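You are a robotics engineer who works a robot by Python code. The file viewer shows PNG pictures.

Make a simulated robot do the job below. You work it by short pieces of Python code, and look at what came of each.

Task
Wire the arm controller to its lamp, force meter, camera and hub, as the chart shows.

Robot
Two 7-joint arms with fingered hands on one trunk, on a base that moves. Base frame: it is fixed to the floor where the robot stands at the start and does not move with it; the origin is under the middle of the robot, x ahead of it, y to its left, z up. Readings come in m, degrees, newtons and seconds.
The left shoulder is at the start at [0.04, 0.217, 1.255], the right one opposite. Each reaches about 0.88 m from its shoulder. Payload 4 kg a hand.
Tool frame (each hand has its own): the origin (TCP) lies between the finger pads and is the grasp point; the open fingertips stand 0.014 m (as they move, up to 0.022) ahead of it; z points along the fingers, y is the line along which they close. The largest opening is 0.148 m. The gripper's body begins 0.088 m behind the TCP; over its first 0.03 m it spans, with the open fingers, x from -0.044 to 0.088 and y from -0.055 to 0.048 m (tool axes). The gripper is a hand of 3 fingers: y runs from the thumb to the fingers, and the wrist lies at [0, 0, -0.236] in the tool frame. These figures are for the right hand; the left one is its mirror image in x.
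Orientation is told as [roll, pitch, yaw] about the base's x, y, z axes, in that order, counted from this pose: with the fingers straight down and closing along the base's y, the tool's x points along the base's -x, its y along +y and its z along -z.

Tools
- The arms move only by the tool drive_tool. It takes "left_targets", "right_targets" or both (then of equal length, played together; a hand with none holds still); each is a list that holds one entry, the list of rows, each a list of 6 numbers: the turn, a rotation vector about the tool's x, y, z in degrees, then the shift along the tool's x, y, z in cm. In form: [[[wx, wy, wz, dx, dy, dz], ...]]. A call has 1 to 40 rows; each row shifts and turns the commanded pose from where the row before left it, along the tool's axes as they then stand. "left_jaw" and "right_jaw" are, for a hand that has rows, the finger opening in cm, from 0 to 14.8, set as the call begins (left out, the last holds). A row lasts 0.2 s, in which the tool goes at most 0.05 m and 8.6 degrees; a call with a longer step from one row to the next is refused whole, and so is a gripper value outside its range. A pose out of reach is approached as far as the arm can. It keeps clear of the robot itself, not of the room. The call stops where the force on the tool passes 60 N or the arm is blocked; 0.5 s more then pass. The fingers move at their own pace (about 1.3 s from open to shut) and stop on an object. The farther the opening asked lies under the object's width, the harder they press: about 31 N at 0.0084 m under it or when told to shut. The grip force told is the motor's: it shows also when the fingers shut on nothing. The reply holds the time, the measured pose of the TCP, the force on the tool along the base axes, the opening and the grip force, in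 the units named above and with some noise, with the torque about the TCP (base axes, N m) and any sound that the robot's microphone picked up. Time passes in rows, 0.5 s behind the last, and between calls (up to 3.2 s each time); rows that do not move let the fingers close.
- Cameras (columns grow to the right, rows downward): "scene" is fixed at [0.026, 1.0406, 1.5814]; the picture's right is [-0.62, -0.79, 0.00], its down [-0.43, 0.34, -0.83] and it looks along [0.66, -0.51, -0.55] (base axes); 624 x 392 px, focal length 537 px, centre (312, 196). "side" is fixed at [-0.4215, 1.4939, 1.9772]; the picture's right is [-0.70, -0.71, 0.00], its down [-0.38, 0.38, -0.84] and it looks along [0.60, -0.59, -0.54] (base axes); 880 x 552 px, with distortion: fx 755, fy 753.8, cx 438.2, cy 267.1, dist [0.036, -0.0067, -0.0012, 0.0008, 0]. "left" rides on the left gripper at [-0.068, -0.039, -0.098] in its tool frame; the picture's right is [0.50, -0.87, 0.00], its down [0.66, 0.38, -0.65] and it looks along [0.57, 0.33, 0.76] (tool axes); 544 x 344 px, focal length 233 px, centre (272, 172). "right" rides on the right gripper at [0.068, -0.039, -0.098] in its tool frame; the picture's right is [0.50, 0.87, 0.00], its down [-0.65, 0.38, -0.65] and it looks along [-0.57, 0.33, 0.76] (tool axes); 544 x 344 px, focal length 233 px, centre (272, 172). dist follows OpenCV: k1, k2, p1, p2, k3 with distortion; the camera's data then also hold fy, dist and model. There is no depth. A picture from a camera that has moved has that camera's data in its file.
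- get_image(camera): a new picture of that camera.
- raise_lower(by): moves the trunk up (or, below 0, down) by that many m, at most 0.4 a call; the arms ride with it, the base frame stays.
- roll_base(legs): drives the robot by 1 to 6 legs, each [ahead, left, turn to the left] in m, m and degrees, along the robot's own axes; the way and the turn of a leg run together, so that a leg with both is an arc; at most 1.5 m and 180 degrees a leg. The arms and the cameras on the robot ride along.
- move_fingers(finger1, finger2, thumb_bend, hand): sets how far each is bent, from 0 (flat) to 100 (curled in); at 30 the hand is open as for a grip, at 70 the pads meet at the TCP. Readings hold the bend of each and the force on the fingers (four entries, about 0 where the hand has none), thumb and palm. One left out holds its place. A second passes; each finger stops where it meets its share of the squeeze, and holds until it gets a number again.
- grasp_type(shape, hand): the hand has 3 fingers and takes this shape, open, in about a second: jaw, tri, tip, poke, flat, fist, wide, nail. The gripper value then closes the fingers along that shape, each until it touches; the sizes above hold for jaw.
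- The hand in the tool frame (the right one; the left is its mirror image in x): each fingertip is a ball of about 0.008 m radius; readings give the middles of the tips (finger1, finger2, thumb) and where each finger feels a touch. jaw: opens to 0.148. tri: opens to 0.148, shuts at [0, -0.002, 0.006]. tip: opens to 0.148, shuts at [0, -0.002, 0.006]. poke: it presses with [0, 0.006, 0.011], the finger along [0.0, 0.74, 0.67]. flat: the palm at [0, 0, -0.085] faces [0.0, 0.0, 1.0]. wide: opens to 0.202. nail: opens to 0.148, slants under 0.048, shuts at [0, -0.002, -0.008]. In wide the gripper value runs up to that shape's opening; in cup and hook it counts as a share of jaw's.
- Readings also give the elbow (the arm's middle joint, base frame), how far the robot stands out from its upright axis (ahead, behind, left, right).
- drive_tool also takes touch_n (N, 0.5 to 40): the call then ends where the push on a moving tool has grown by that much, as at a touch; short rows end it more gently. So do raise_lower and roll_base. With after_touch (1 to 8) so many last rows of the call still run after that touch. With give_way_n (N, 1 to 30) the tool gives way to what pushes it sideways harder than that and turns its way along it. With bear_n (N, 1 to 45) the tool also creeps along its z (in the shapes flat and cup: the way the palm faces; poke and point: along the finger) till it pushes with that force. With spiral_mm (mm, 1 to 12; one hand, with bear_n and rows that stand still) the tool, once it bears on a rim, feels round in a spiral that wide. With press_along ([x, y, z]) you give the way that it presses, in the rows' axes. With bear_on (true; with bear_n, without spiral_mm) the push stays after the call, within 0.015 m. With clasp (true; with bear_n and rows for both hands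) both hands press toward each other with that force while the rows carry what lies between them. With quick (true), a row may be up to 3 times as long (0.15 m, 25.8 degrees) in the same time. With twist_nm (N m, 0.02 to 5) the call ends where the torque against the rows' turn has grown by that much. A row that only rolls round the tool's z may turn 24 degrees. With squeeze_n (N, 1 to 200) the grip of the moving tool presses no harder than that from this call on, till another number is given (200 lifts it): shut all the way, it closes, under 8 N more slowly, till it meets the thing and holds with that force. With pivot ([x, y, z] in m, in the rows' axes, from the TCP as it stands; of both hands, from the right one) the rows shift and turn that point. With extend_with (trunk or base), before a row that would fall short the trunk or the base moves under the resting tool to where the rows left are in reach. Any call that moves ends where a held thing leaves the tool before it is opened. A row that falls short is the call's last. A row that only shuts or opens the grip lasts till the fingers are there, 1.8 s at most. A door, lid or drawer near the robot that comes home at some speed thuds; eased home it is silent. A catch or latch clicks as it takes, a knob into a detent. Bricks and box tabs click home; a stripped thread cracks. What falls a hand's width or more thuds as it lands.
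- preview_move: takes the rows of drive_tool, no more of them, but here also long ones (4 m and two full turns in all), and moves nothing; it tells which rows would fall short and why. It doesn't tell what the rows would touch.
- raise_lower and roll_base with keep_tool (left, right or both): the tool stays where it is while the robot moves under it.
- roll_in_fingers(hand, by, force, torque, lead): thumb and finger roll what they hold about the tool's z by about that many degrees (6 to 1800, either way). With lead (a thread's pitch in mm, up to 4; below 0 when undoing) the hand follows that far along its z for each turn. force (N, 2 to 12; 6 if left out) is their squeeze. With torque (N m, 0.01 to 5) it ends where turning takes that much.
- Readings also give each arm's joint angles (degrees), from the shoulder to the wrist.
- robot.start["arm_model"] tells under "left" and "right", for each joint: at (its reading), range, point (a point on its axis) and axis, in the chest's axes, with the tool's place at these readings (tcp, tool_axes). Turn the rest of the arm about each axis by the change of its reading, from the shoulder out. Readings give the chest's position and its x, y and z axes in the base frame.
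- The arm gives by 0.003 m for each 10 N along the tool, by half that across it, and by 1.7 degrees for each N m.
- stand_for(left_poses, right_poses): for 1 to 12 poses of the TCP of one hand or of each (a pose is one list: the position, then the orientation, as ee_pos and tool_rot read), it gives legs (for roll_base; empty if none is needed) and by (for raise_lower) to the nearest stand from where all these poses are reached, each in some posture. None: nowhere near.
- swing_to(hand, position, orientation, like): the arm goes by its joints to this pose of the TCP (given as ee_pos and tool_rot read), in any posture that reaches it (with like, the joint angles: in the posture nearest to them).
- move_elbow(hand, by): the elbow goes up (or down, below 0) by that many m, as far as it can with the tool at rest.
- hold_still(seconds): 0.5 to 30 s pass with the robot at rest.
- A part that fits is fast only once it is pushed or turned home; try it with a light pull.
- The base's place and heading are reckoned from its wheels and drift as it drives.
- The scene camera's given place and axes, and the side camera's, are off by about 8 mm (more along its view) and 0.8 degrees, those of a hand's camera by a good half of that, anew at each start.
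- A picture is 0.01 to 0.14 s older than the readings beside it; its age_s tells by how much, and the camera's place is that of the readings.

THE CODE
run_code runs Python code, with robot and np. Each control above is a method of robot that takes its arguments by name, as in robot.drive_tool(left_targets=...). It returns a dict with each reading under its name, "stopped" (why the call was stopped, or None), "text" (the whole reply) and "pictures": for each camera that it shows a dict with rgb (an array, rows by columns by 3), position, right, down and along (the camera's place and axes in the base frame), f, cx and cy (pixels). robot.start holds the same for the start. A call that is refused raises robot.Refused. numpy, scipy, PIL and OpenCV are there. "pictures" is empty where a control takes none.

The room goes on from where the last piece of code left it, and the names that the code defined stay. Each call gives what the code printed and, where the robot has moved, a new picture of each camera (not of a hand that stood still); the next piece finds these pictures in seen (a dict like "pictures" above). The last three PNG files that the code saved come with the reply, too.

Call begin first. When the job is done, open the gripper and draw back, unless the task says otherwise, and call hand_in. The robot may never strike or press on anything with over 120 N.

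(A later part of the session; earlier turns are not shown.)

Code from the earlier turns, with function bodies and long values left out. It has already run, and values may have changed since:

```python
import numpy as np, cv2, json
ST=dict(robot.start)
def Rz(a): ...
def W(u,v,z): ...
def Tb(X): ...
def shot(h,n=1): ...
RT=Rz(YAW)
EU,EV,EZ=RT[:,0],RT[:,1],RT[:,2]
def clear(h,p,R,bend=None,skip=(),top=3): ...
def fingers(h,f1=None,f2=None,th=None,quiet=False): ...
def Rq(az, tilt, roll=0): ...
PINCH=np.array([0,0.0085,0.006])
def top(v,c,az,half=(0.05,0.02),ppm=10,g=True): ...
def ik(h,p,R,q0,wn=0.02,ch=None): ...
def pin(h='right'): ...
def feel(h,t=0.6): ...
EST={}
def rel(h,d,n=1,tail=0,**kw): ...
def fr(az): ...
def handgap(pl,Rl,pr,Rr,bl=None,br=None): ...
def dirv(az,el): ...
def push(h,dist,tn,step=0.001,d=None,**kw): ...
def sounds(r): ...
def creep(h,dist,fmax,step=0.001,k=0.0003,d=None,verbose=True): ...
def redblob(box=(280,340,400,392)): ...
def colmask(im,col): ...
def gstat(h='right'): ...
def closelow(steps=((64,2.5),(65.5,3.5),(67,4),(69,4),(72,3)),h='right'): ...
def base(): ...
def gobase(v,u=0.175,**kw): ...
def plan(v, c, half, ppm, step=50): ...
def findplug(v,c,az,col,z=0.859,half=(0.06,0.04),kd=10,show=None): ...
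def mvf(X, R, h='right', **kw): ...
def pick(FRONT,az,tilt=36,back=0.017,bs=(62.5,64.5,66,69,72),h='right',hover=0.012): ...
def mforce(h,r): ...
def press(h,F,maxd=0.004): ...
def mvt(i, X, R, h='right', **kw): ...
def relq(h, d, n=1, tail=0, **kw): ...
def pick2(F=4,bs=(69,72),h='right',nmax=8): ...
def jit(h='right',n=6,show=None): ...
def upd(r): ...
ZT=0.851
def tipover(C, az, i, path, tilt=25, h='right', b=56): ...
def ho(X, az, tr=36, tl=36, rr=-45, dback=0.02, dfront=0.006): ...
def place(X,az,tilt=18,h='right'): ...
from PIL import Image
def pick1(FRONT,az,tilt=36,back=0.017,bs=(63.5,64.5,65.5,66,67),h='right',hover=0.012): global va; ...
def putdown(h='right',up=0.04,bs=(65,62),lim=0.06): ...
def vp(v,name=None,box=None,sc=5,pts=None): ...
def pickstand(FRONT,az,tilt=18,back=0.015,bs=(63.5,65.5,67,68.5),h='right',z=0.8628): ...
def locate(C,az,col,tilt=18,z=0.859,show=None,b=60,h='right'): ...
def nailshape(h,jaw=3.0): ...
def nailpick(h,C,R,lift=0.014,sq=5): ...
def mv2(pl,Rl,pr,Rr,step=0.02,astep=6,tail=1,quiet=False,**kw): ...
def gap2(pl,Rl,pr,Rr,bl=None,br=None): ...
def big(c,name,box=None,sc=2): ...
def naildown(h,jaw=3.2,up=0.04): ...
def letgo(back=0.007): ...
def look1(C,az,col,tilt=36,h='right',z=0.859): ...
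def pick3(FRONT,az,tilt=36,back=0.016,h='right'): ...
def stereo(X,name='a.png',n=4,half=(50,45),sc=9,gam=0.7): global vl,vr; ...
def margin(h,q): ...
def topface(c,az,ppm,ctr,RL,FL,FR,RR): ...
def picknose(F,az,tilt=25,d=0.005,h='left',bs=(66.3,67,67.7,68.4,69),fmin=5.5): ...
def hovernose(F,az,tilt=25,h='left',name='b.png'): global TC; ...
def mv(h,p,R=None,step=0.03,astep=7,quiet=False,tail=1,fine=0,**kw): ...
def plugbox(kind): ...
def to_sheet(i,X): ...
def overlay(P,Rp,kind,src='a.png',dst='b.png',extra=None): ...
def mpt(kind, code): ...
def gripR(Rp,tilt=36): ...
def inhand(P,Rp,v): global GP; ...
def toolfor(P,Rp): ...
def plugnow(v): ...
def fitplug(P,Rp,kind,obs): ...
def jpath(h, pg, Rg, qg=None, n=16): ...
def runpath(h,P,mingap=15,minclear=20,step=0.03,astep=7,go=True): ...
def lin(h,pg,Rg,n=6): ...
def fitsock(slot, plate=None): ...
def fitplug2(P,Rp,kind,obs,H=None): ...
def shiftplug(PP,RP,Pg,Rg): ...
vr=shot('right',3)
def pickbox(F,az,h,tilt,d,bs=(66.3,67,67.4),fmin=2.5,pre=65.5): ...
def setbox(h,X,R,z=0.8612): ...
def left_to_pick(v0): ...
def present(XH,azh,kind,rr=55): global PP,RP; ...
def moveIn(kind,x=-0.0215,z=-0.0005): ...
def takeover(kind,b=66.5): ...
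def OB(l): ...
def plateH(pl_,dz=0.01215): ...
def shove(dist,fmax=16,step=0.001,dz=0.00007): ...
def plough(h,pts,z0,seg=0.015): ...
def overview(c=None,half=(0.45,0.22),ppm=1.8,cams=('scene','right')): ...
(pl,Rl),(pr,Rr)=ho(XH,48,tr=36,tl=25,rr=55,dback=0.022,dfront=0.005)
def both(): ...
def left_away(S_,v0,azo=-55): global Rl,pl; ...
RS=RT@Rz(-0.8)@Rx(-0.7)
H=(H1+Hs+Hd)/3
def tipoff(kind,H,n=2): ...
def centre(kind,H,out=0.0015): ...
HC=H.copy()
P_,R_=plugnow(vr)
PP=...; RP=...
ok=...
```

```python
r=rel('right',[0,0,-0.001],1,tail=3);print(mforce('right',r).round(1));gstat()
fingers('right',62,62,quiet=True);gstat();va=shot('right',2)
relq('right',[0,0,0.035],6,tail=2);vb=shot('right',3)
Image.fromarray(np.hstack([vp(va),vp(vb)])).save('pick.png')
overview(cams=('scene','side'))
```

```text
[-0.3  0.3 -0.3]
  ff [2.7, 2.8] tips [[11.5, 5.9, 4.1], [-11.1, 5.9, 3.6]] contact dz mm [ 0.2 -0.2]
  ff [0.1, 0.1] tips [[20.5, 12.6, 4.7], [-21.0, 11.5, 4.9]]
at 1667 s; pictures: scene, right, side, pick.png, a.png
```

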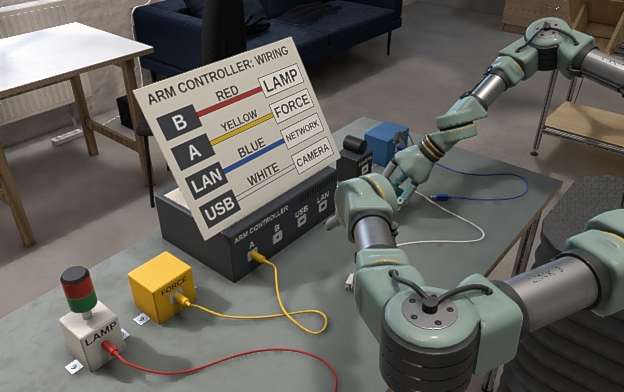

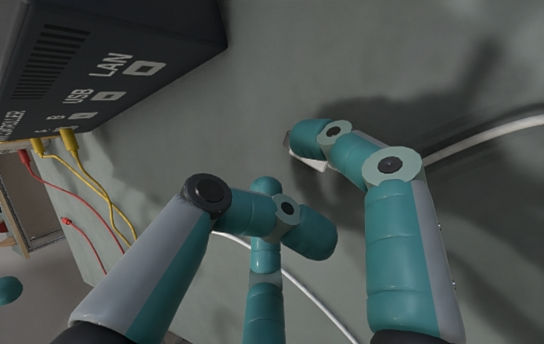

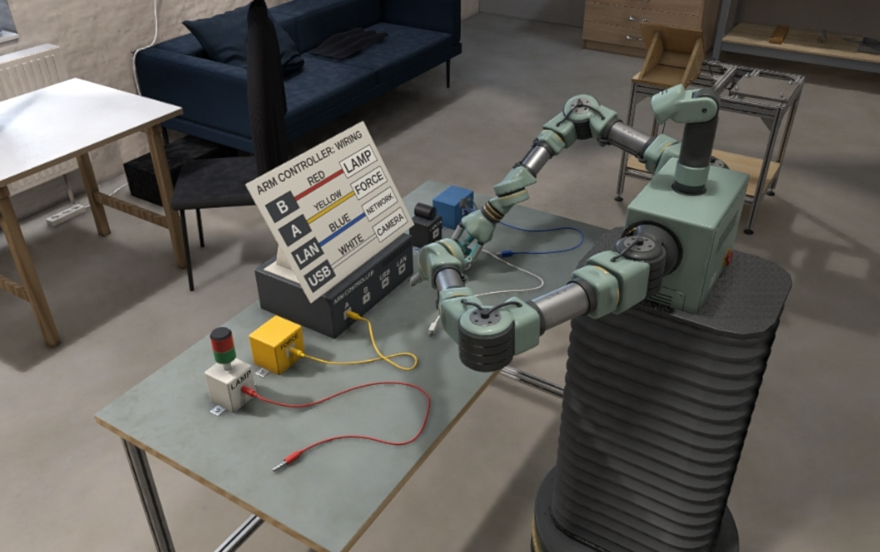

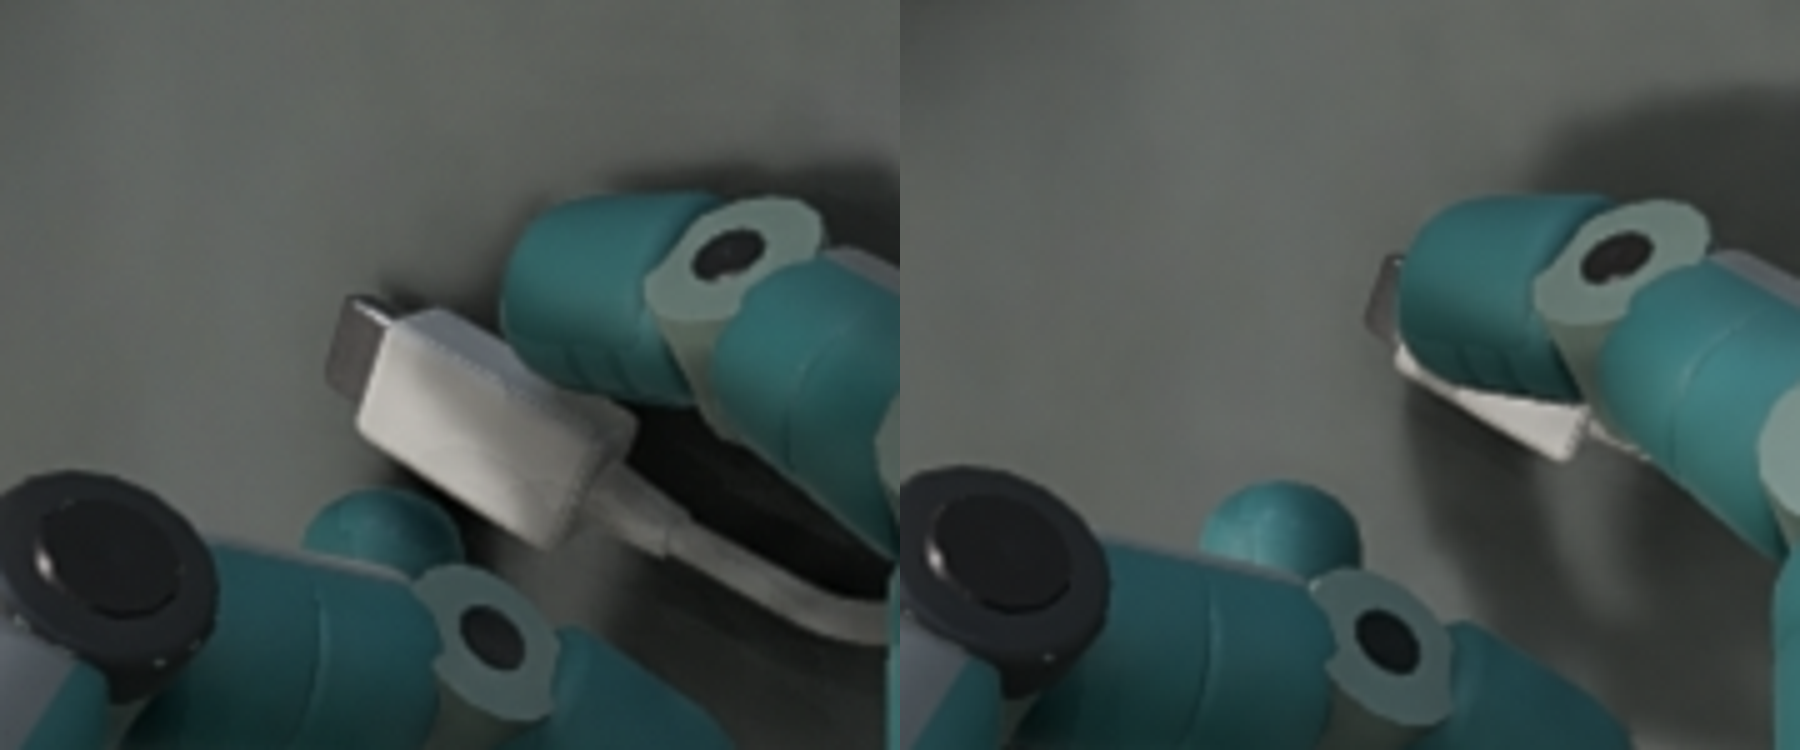

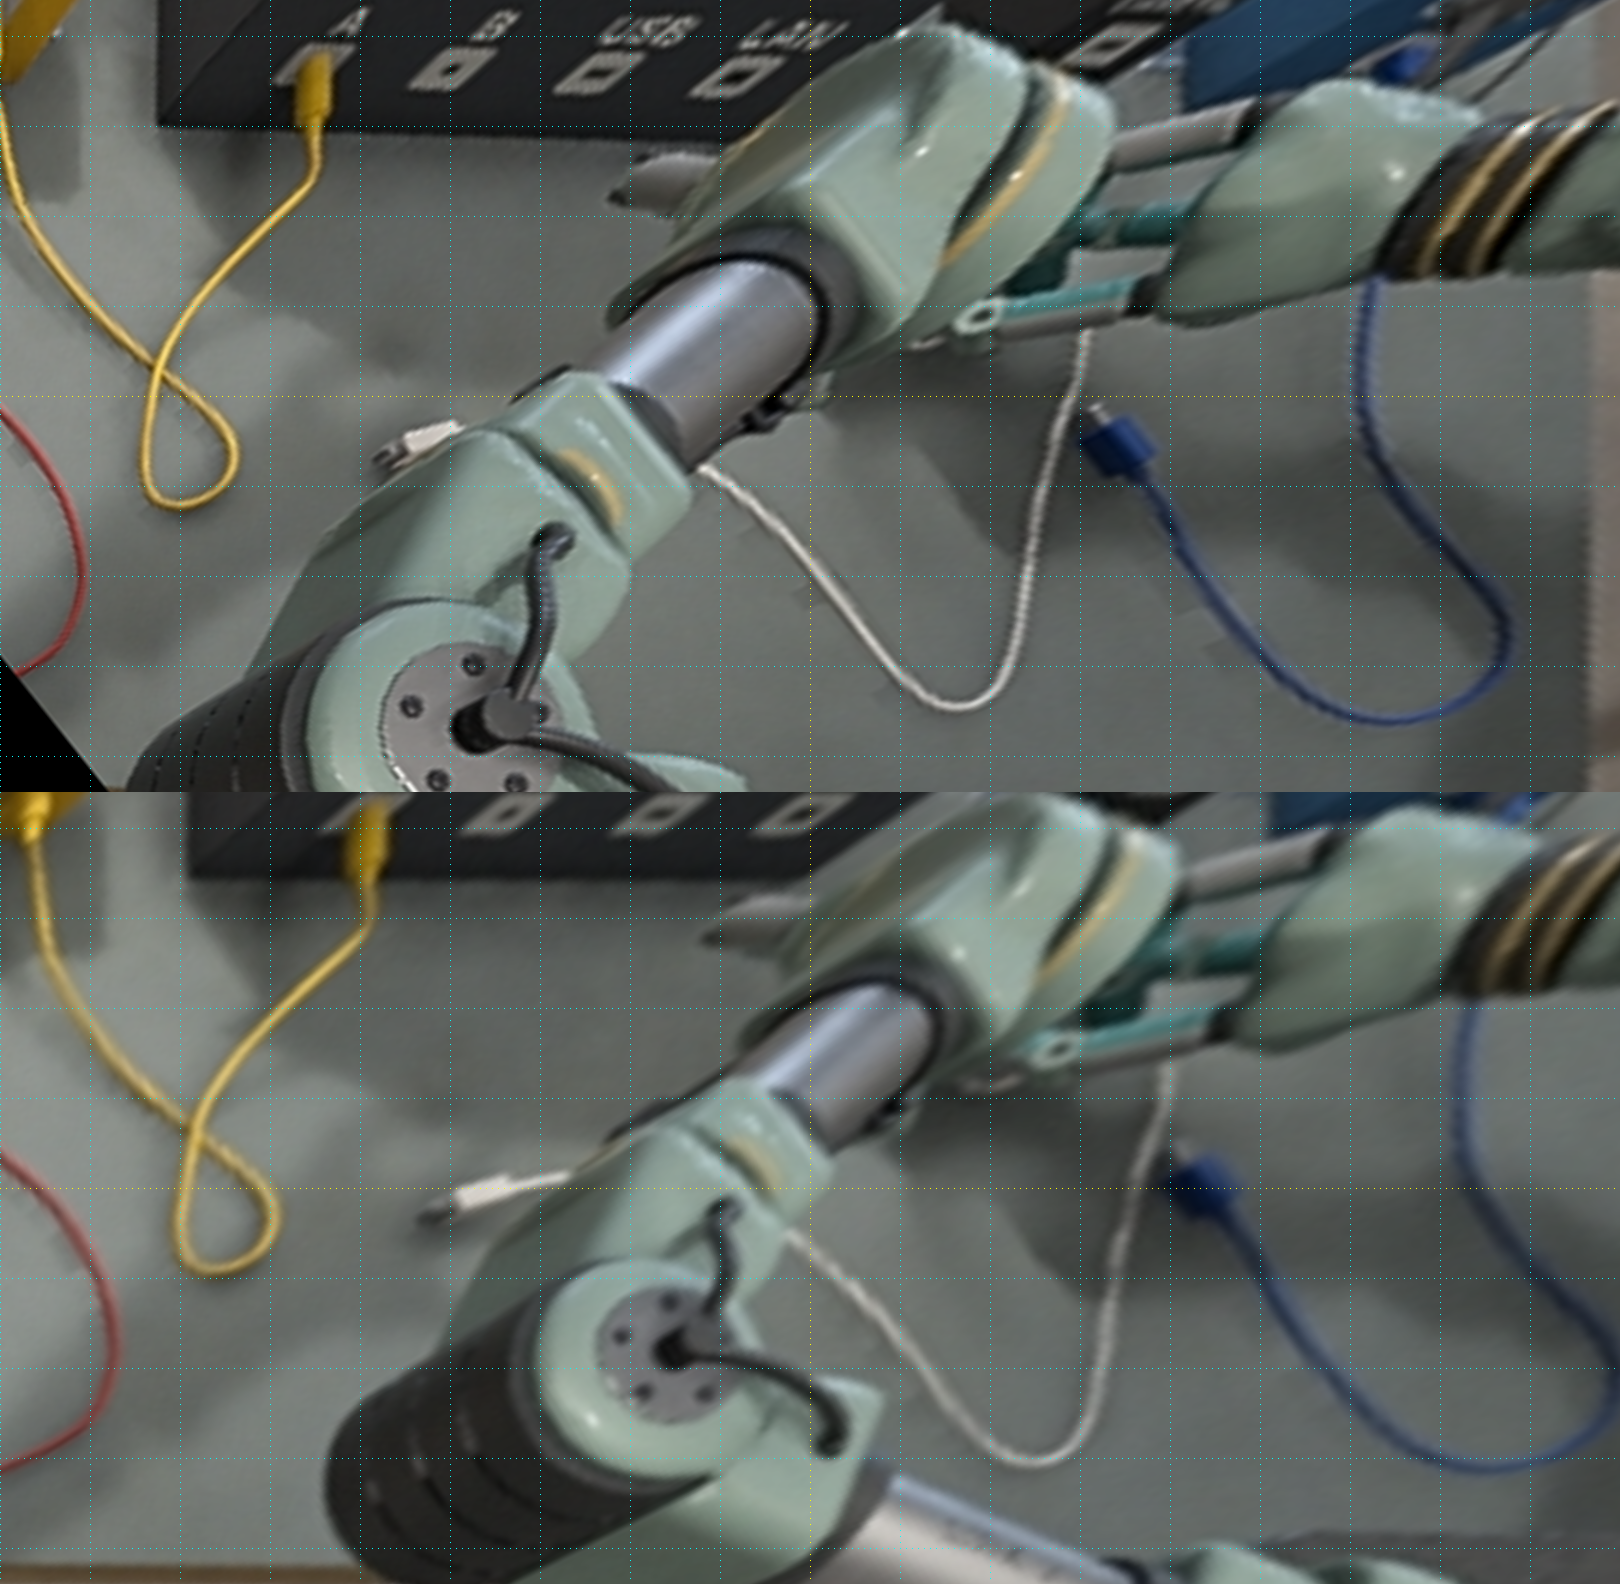

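```python
R=Rq(45,25);X=W(0.795,0.07,0.89)+fr(45)@[-0.012,-0.012,0]
mvf(X,R,'right',tail=2,quiet=True)
TC=(W(0.81,0.09,0.8617),45,14,(700,420))
Image.fromarray(top(shot('right',3),TC[0],45,(0.05,0.03),14)).save('b.png')
```

```text
at 1668 s; pictures: scene, right, side, b.png
```

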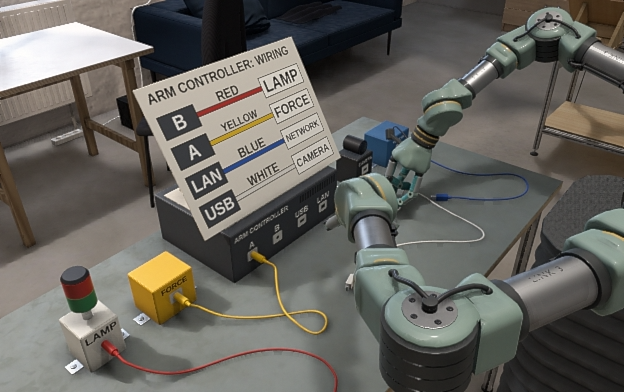

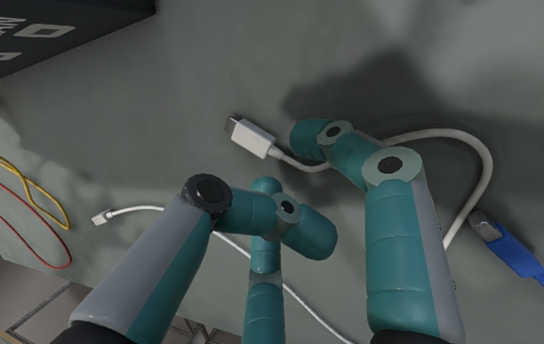

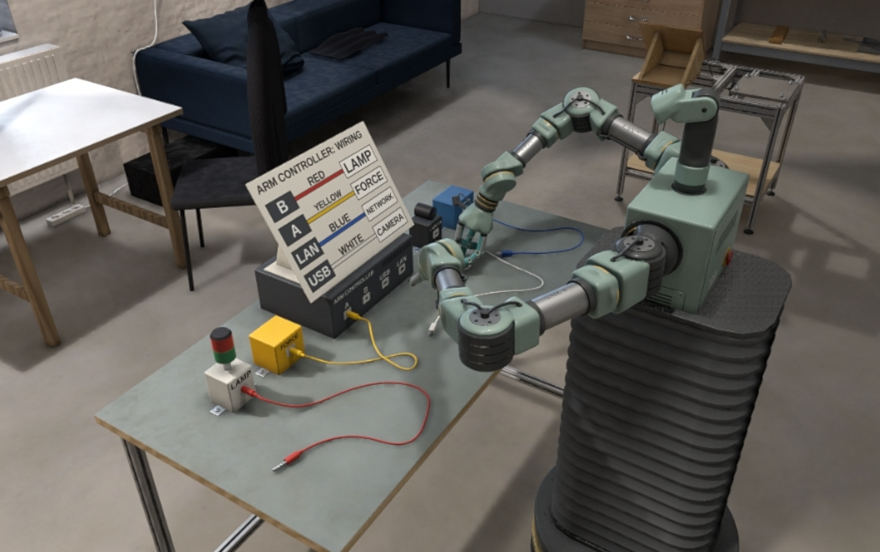

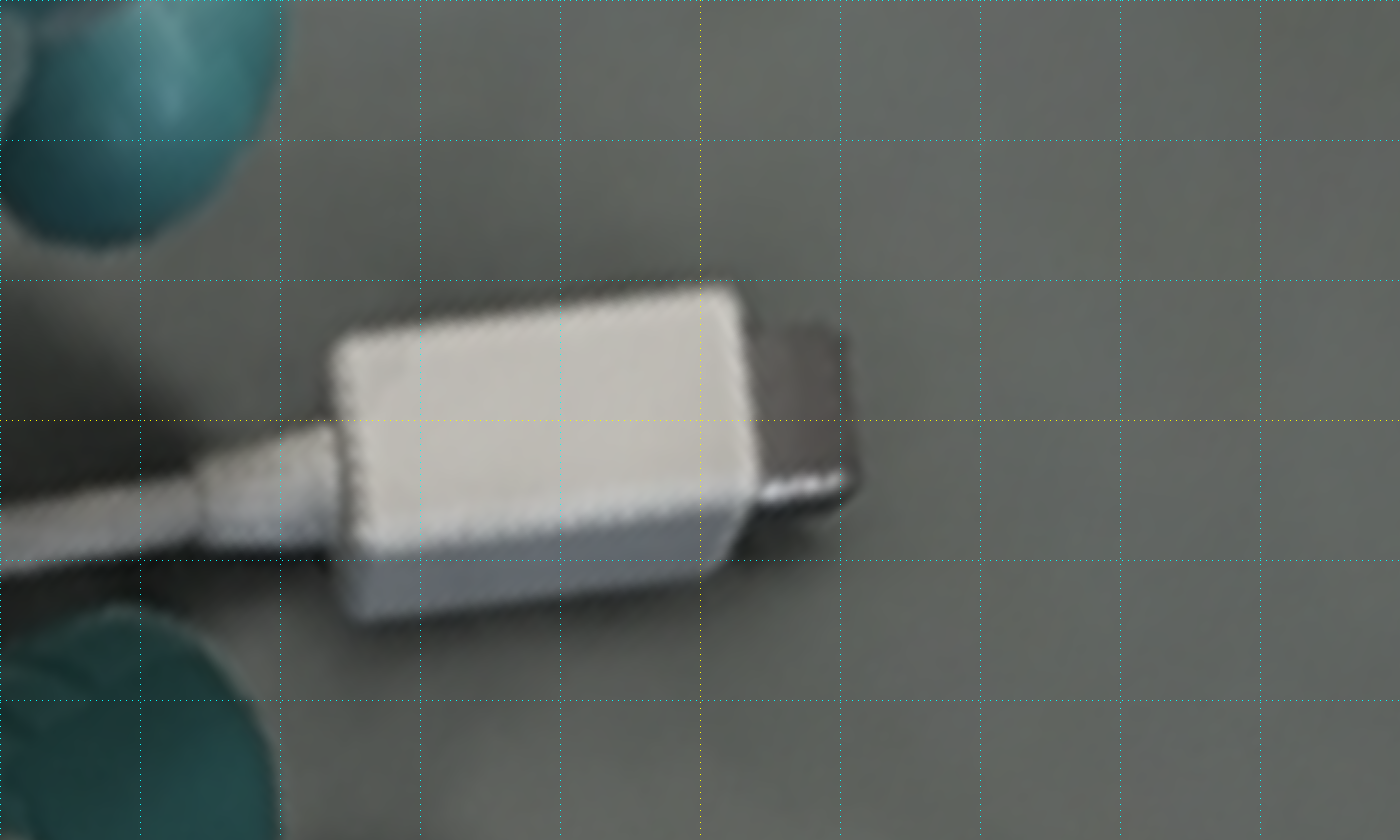

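```python
F,az=topface(*TC,(334,336),(735,281),(762,495),(362,552))
print(ZT)
for t in (10,18,25,30,36):
    R=Rq(az,t);G=F-fr(az)[:,0]*0.021;G[2]=0.86
    tip=(G+R@(np.array([0,0.007,0.0058])-PINCH))[2]
    c=clear('right',G-R@PINCH,R,[66,66,100],top=1)[0]
    print(t,c,'tip height over table at touch %.1f'%((tip-ZT)*1000-c[1]))
XH=W(0.78,0.17,0.915)
for tr,tl in[(36,25),(25,25),(25,33),(18,36)]:
    (pl_,Rl_),(pr_,Rr_)=ho(XH,48,tr=tr,tl=tl,rr=55,dback=0.022,dfront=0.005)
    print(tr,tl,handgap(pl_,Rl_,pr_,Rr_,[64,64,100],[66,66,100]),clear('right',pr_,Rr_,[66,66,100],top=2),ik('left',pl_,Rl_,np.array([85.8,45.7,-98,92.4,-77.4,53.3,-120.7]))[0].round())
```

```text
front [0.8108 0.0941 0.8617] az 53.0 len 28.9 wid 15.4
0.851
10 ('table/f1', 1.1) tip height over table at touch 8.4
18 ('table/f1', 1.2) tip height over table at touch 8.5
25 ('table/f1', 1.3) tip height over table at touch 8.5
30 ('table/f1', 1.4) tip height over table at touch 8.5
36 ('table/f1', 1.5) tip height over table at touch 8.5
36 25 11 [('table/f1', 36.3), ('cam/cam', 36.9)] [  86.   40.  -99.   91.  -79.   51. -115.]
25 25 11 [('cam/cam', 24.7), ('cam/wrist', 33.6)] [  86.   40.  -99.   91.  -79.   51. -115.]
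25 33 11 [('cam/cam', 24.7), ('cam/wrist', 33.6)] [  82.   39.  -94.   83.  -70.   60. -132.]
18 36 10 [('cam/wrist', 18.7), ('cam/cam', 20.4)] [  81.   38.  -93.   79.  -68.   64. -137.]
at 1668 s; pictures: none, as the robot has not moved
```

```python
def pickflat(F,az,h,tilt,d,b=66.5):
    R=Rq(az-180 if h=='left' else az,tilt);G=F-fr(az)[:,0]*d;G[2]=0.8615
    c=clear(h,G-R@PINCH,R,skip=('table',),top=1)[0];print(c)
    if c[1]<10: return False
    fingers(h,62.5,62.5,quiet=True)
    mvf(G+[0,0,0.024],R,h,quiet=True);mvf(G+[0,0,0.012],R,h,step=0.006,quiet=True);mvf(G+[0,0,0.004],R,h,step=0.002,quiet=True,touch_n=2.2,tail=2)
    va=shot(h,2);print(Tb(pin(h)[0]),end='');gstat(h)
    if max(ST[h+'_finger forces'][:2])>0.4 or np.linalg.norm(pin(h)[0]-G-[0,0,0.004])>0.004: vp(va,'pick.png');return False
    fingers(h,64.6,64.6,quiet=True);gstat(h)
    for i in range(12):
        r=rel(h,[0,0,-0.0007],1,tail=3);f=mforce(h,r)
        if f[2]>0.6 or max(ST[h+'_finger forces'][:2])>0.7: print('touch',i,f.round(1),Tb(pin(h)[0]));break
    for i in range(4):
        r=rel(h,[0,0,0.0005],1,tail=3);f=mforce(h,r)
        if max(ST[h+'_finger forces'][:2])<0.25 and f[2]<0.5: break
    print(Tb(pin(h)[0]),end='');gstat(h)
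    fingers(h,b,b,quiet=True);gstat(h)
    relq(h,[0,0,0.012],6,tail=1);print('lifted',end='');gstat(h)
    Image.fromarray(np.hstack([vp(va),vp(shot(h,2))])).save('pick.png')
    return min(ST[h+'_finger forces'][:2])>1.5
print(pickflat(F,az,'right',33,0.021,66.3))
```

```text
('cam/cam', 49.6)
[0.7993 0.0771 0.8652]  ff [0.0, 0.0] tips [[20.6, 12.5, 6.2], [-20.1, 10.8, 7.0]] 
  ff [0.0, 0.0] tips [[17.4, 10.3, 6.2], [-16.3, 9.0, 5.7]] 
touch 7 [-0.1 -0.2  1.2] [0.7983 0.0775 0.8607]
[0.798  0.0775 0.8608]  ff [0.0, 0.1] tips [[17.9, 9.6, 5.9], [-15.9, 9.4, 5.6]] 
  ff [4.7, 4.7] tips [[13.7, 6.8, 6.1], [-14.0, 7.2, 7.2]] contact dz mm [-0.2  1. ]
lifted  ff [4.9, 4.8] tips [[14.1, 7.4, 5.2], [-13.6, 6.0, 6.0]] contact dz mm [ 0.  -0.6]
True
at 1688 s; pictures: scene, right, side, pick.png
```

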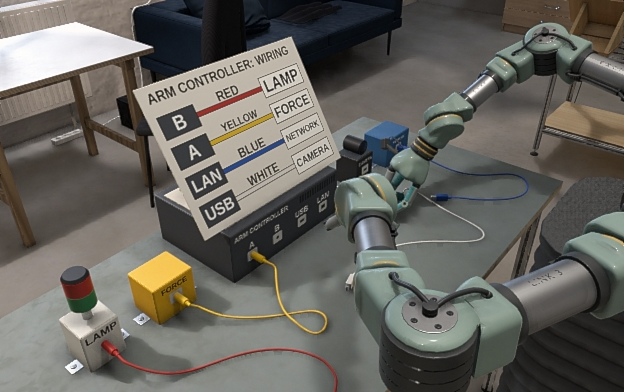

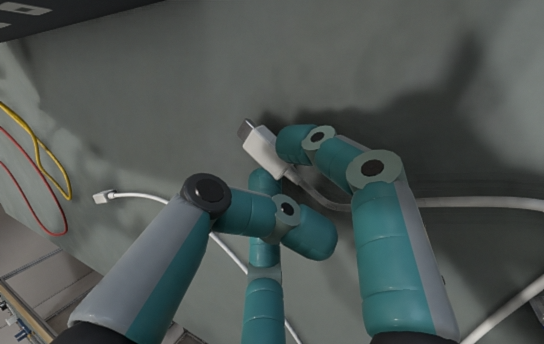

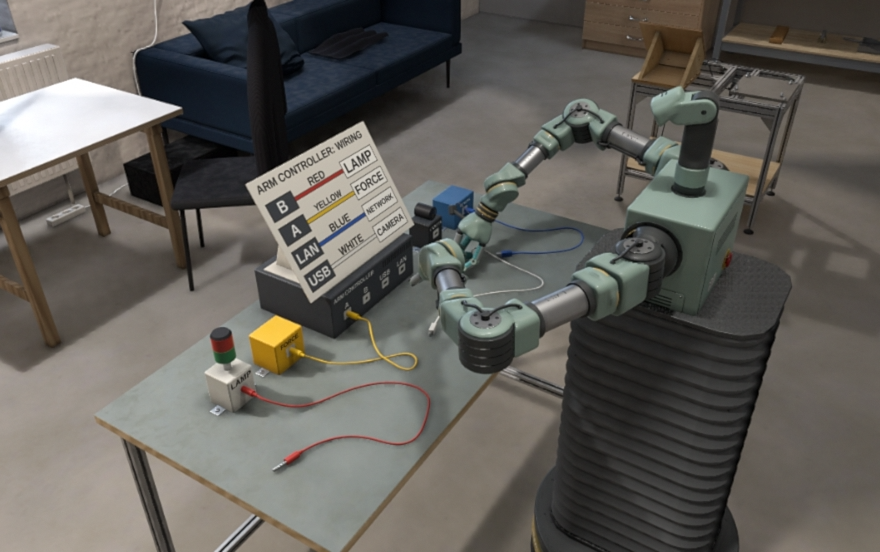

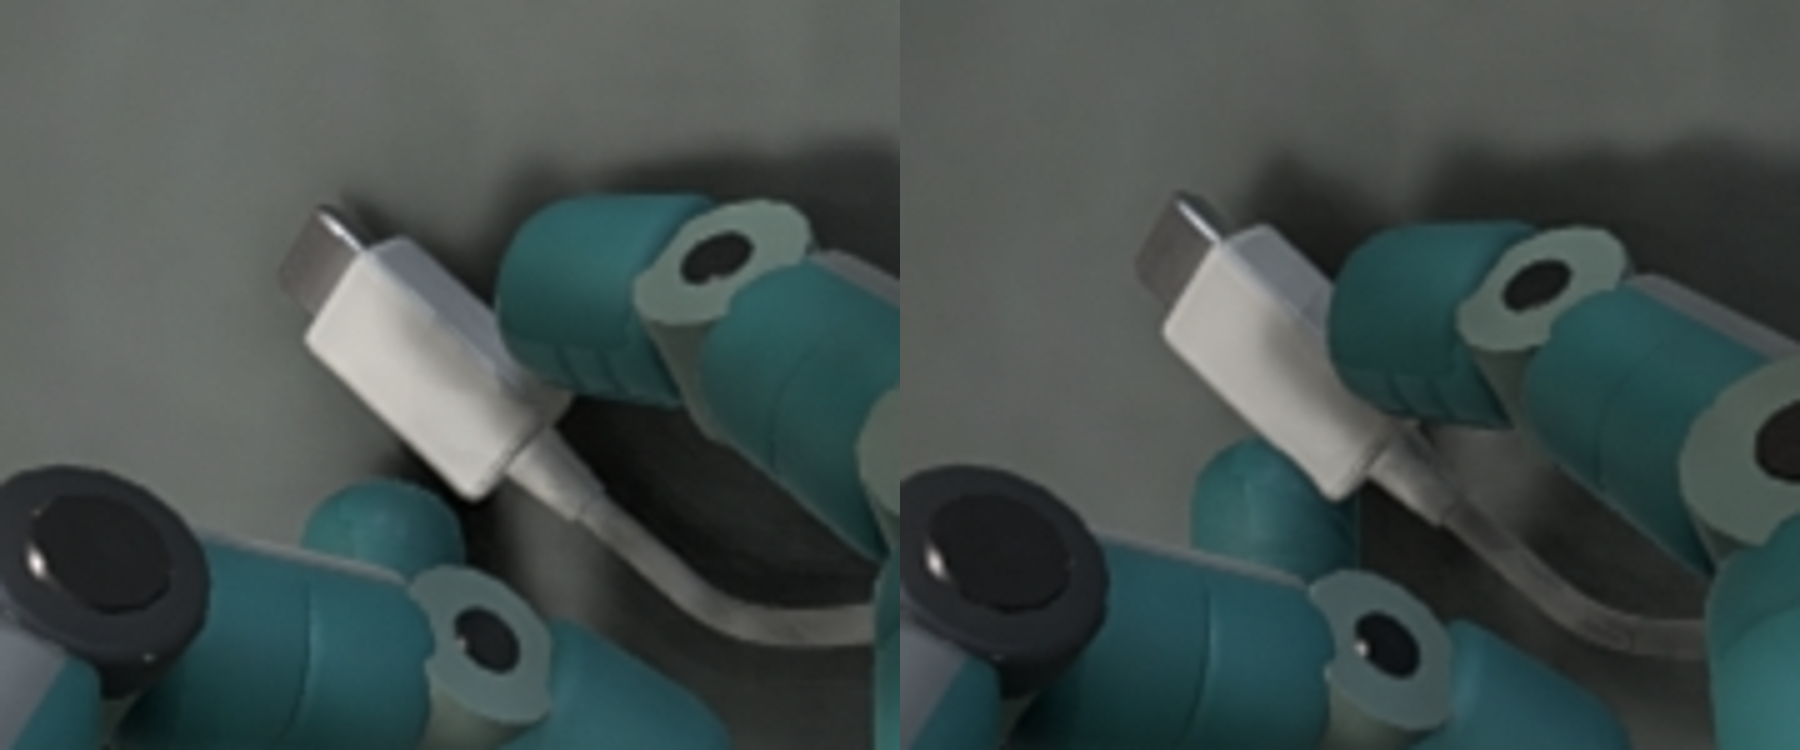

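```python
relq('right',[0,0,-0.009],5,tail=1);gstat();ims=[]
def rep(tag):
    print(tag,ST['right_bend'],ST['right_grasp_force'],end='');gstat()
rep('start')
r=fingers('right',69,69,quiet=True);rep('69');print(r['text'])
for i in range(3): feel('right',0.5);rep('hold')
vp(shot('right',2),'pick.png')
```

```text
ff [4.8, 4.8] tips [[14.1, 7.4, 5.2], [-13.6, 6.0, 6.0]] contact dz mm [-1.2 -0.2]
start [66.0, 66.0, 100.0] 4.4  ff [4.8, 4.8] tips [[14.1, 7.4, 5.2], [-13.6, 6.0, 6.0]] contact dz mm [-1.2 -0.2]
69 [66.0, 64.0, 99.0] 12.0  ff [11.6, 11.6] tips [[11.7, 5.7, 9.1], [-14.0, 6.3, 9.4]] contact dz mm [0.7 0.7]
time: 1689.9
left_ee_pos: [0.6286, 0.4599, 1.0208]
left_tool_rot: [34.9, 44.6, -177.0]
left_ft_force: [-0.7, -0.6, 0.2]
left_mean force: [0.2, 0.06, -0.17]
left_wrist_torque: [0.01, -0.01, -0.03]
left_opening: 0.0679
left_grasp_force: 0.0
left_shape: fingers
left_bend: [45.0, 100.0, 40.0]
left_finger forces: [0.0, 0.1, 0.0, 0.1, 0.1, 0.1]
left_fingertips: [[-0.0462, 0.0269, 0.0058], [-0.0175, -0.0099, -0.046], [-0.0007, -0.0419, -0.0003]]
left_joint angles: [87.8, 72.1, -90.3, 120.4, -93.6, 40.0, 99.1]
left_elbow: [0.2397, 0.7238, 1.1724]
right_ee_pos: [0.7604, 0.264, 0.8742]
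right_tool_rot: [-33.1, -0.2, 156.5]
right_ft_force: [-0.7, 0.2, -0.2]
right_mean force: [-0.1, 0.06, 0.01]
right_wrist_torque: [0.02, 0.03, 0.02]
right_opening: 0.0391
right_grasp_force: 12.0
right_shape: fingers
right_bend: [66.0, 64.0, 99.0]
right_finger forces: [11.6, 11.6, 0.0, 0.0, 0.0, 0.0]
right_fingertips: [[0.0117, 0.0057, 0.0091], [-0.014, 0.0063, 0.0094], [0.0002, 0.0271, -0.0375]]
right_touch: [[0.0074, 0.0053, 0.0086], [-0.0096, 0.0043, 0.0098], -]
right_joint angles: [98.7, 20.8, -123.7, 92.8, -106.2, 32.1, 17.3]
right_elbow: [0.6343, -0.0885, 1.2157]
trunk travel left (down, up): [-0.345, 0.16]
robot x, y, heading: [0.1803, 0.1434, 12.7]
stands out: [0.655, 0.276, 0.624, 0.398]
chest position: [0.1882, 0.1441, 1.1754]
chest axes: [[0.9761, 0.2172, -0.0044], [-0.2172, 0.9761, -0.0013], [0.004, 0.0022, 1.0]]
hold [66.0, 64.0, 100.0] 11.8  ff [11.5, 11.5] tips [[11.7, 5.7, 9.1], [-14.0, 6.3, 9.4]] contact dz mm [ 0.8 -0.1]
hold [66.0, 64.0, 100.0] 11.4  ff [11.4, 11.5] tips [[11.7, 5.7, 9.1], [-14.0, 6.3, 9.4]] contact dz mm [ 0.2 -0.6]
hold [66.0, 64.0, 100.0] 11.2  ff [11.5, 11.5] tips [[11.7, 5.7, 9.1], [-14.0, 6.3, 9.4]] contact dz mm [0.  0.8]
at 1692 s; pictures: scene, right, side, pick.png
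```

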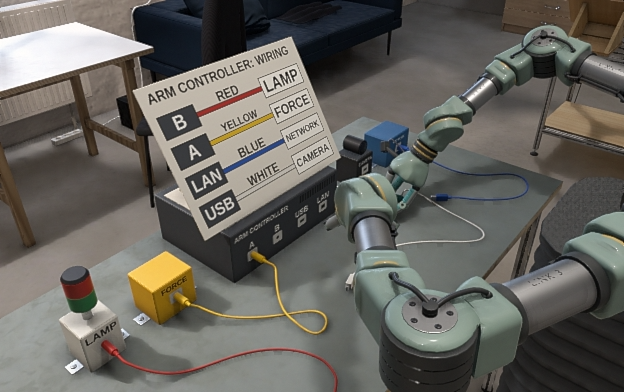

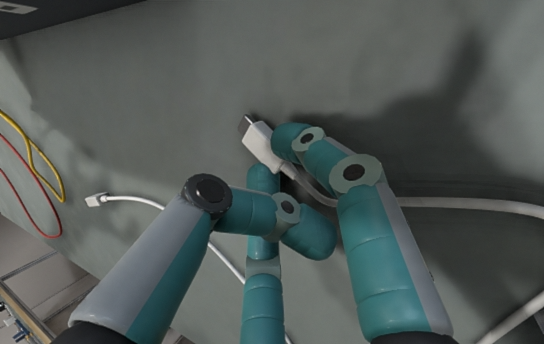

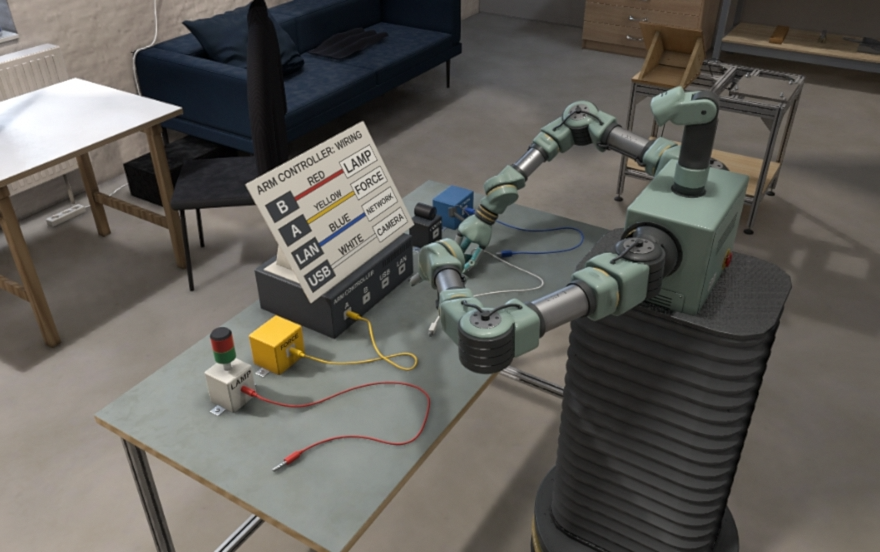

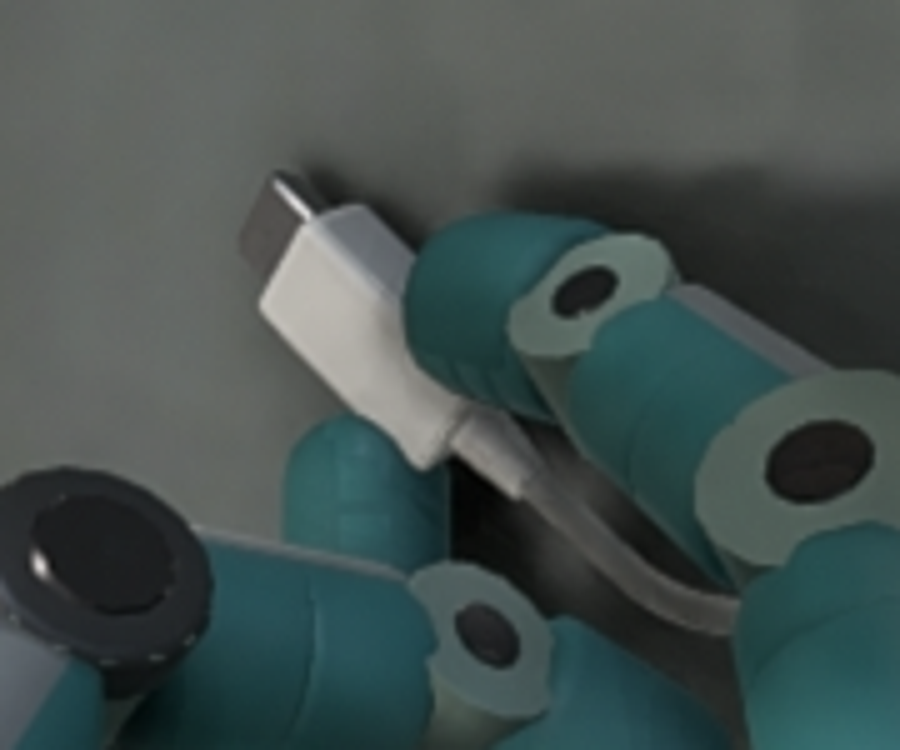

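```python
relq('right',[0,0,0.012],6,tail=1);gstat()
v=shot('right',2);p,R=v['tool']
RP=RT@Rz(az);PP=p+R@(PINCH+[0,0,0.0035])+RP@[0.021,0,-0.004];inhand(PP,RP,v)
ok=runpath('right',lin('right',*toolfor(W(0.835,0.04,0.89),RT@Rz(20)),n=8),step=0.008,astep=3,minclear=10);gstat()
if ok: ok=runpath('right',lin('right',*toolfor(W(0.865,-0.01,0.896),RS),n=6),step=0.008,astep=3);gstat()
if ok: ok=runpath('right',lin('right',*toolfor(HC-EU*0.03,RS)),step=0.006,minclear=10);gstat()
if ok: ok=runpath('left',lin('left',pl,Rl))
if ok:
    stereo(HC-EU*0.022,half=(50,45),sc=9,gam=0.7);overlay(*plugnow(vr),'usb',extra=[HC])
```

```text
ff [11.5, 11.5] tips [[11.7, 5.7, 9.1], [-14.0, 6.3, 9.4]] contact dz mm [ 1.4 -0. ]
plug in nominal grip frame: pinch at mm [-22.9  -0.    6.9] turn deg [-0.3 -3.  -0. ]
gap 220 clear ('table/f2', 19.2) 16 rows; every row is in reach
at [0.8169 0.033  0.9064] err [-0.2 -0.4 -0.2] [103.2, 21.6, -122.1, 100.7, -132.7, 53.5, 60.6]
  ff [11.5, 11.5] tips [[11.7, 5.7, 9.1], [-14.0, 6.3, 9.4]] contact dz mm [0.  0.3]
gap 230 clear ('table/f2', 38.2) 12 rows; every row is in reach
at [ 0.8462 -0.0095  0.9131] err [0.2 0.1 0.5] [103.8, 19.4, -122.8, 95.4, -134.5, 64.7, 72.2]
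  ff [11.4, 11.6] tips [[11.7, 5.7, 9.1], [-14.0, 6.3, 9.4]] contact dz mm [-0.2 -0.6]
gap 247 clear ('cam/th', 39.2) 6 rows; every row is in reach
at [ 0.8648 -0.0106  0.9139] err [-0.5  0.6  1.1] [102.8, 18.7, -122.2, 90.5, -131.8, 63.1, 68.3]
  ff [11.5, 11.5] tips [[11.7, 5.7, 9.1], [-14.0, 6.3, 9.4]] contact dz mm [1.2 0.2]
gap 29 clear ('ctrl/th', 28.2) 12 rows; every row is in reach
at [0.8238 0.0851 0.9662] err [-1.6  0.6  0.2] [82.1, 34.0, -91.0, 100.2, -126.7, 39.2, 133.1]
at 1704 s; pictures: scene, right, left, side, a.png, b.png
```

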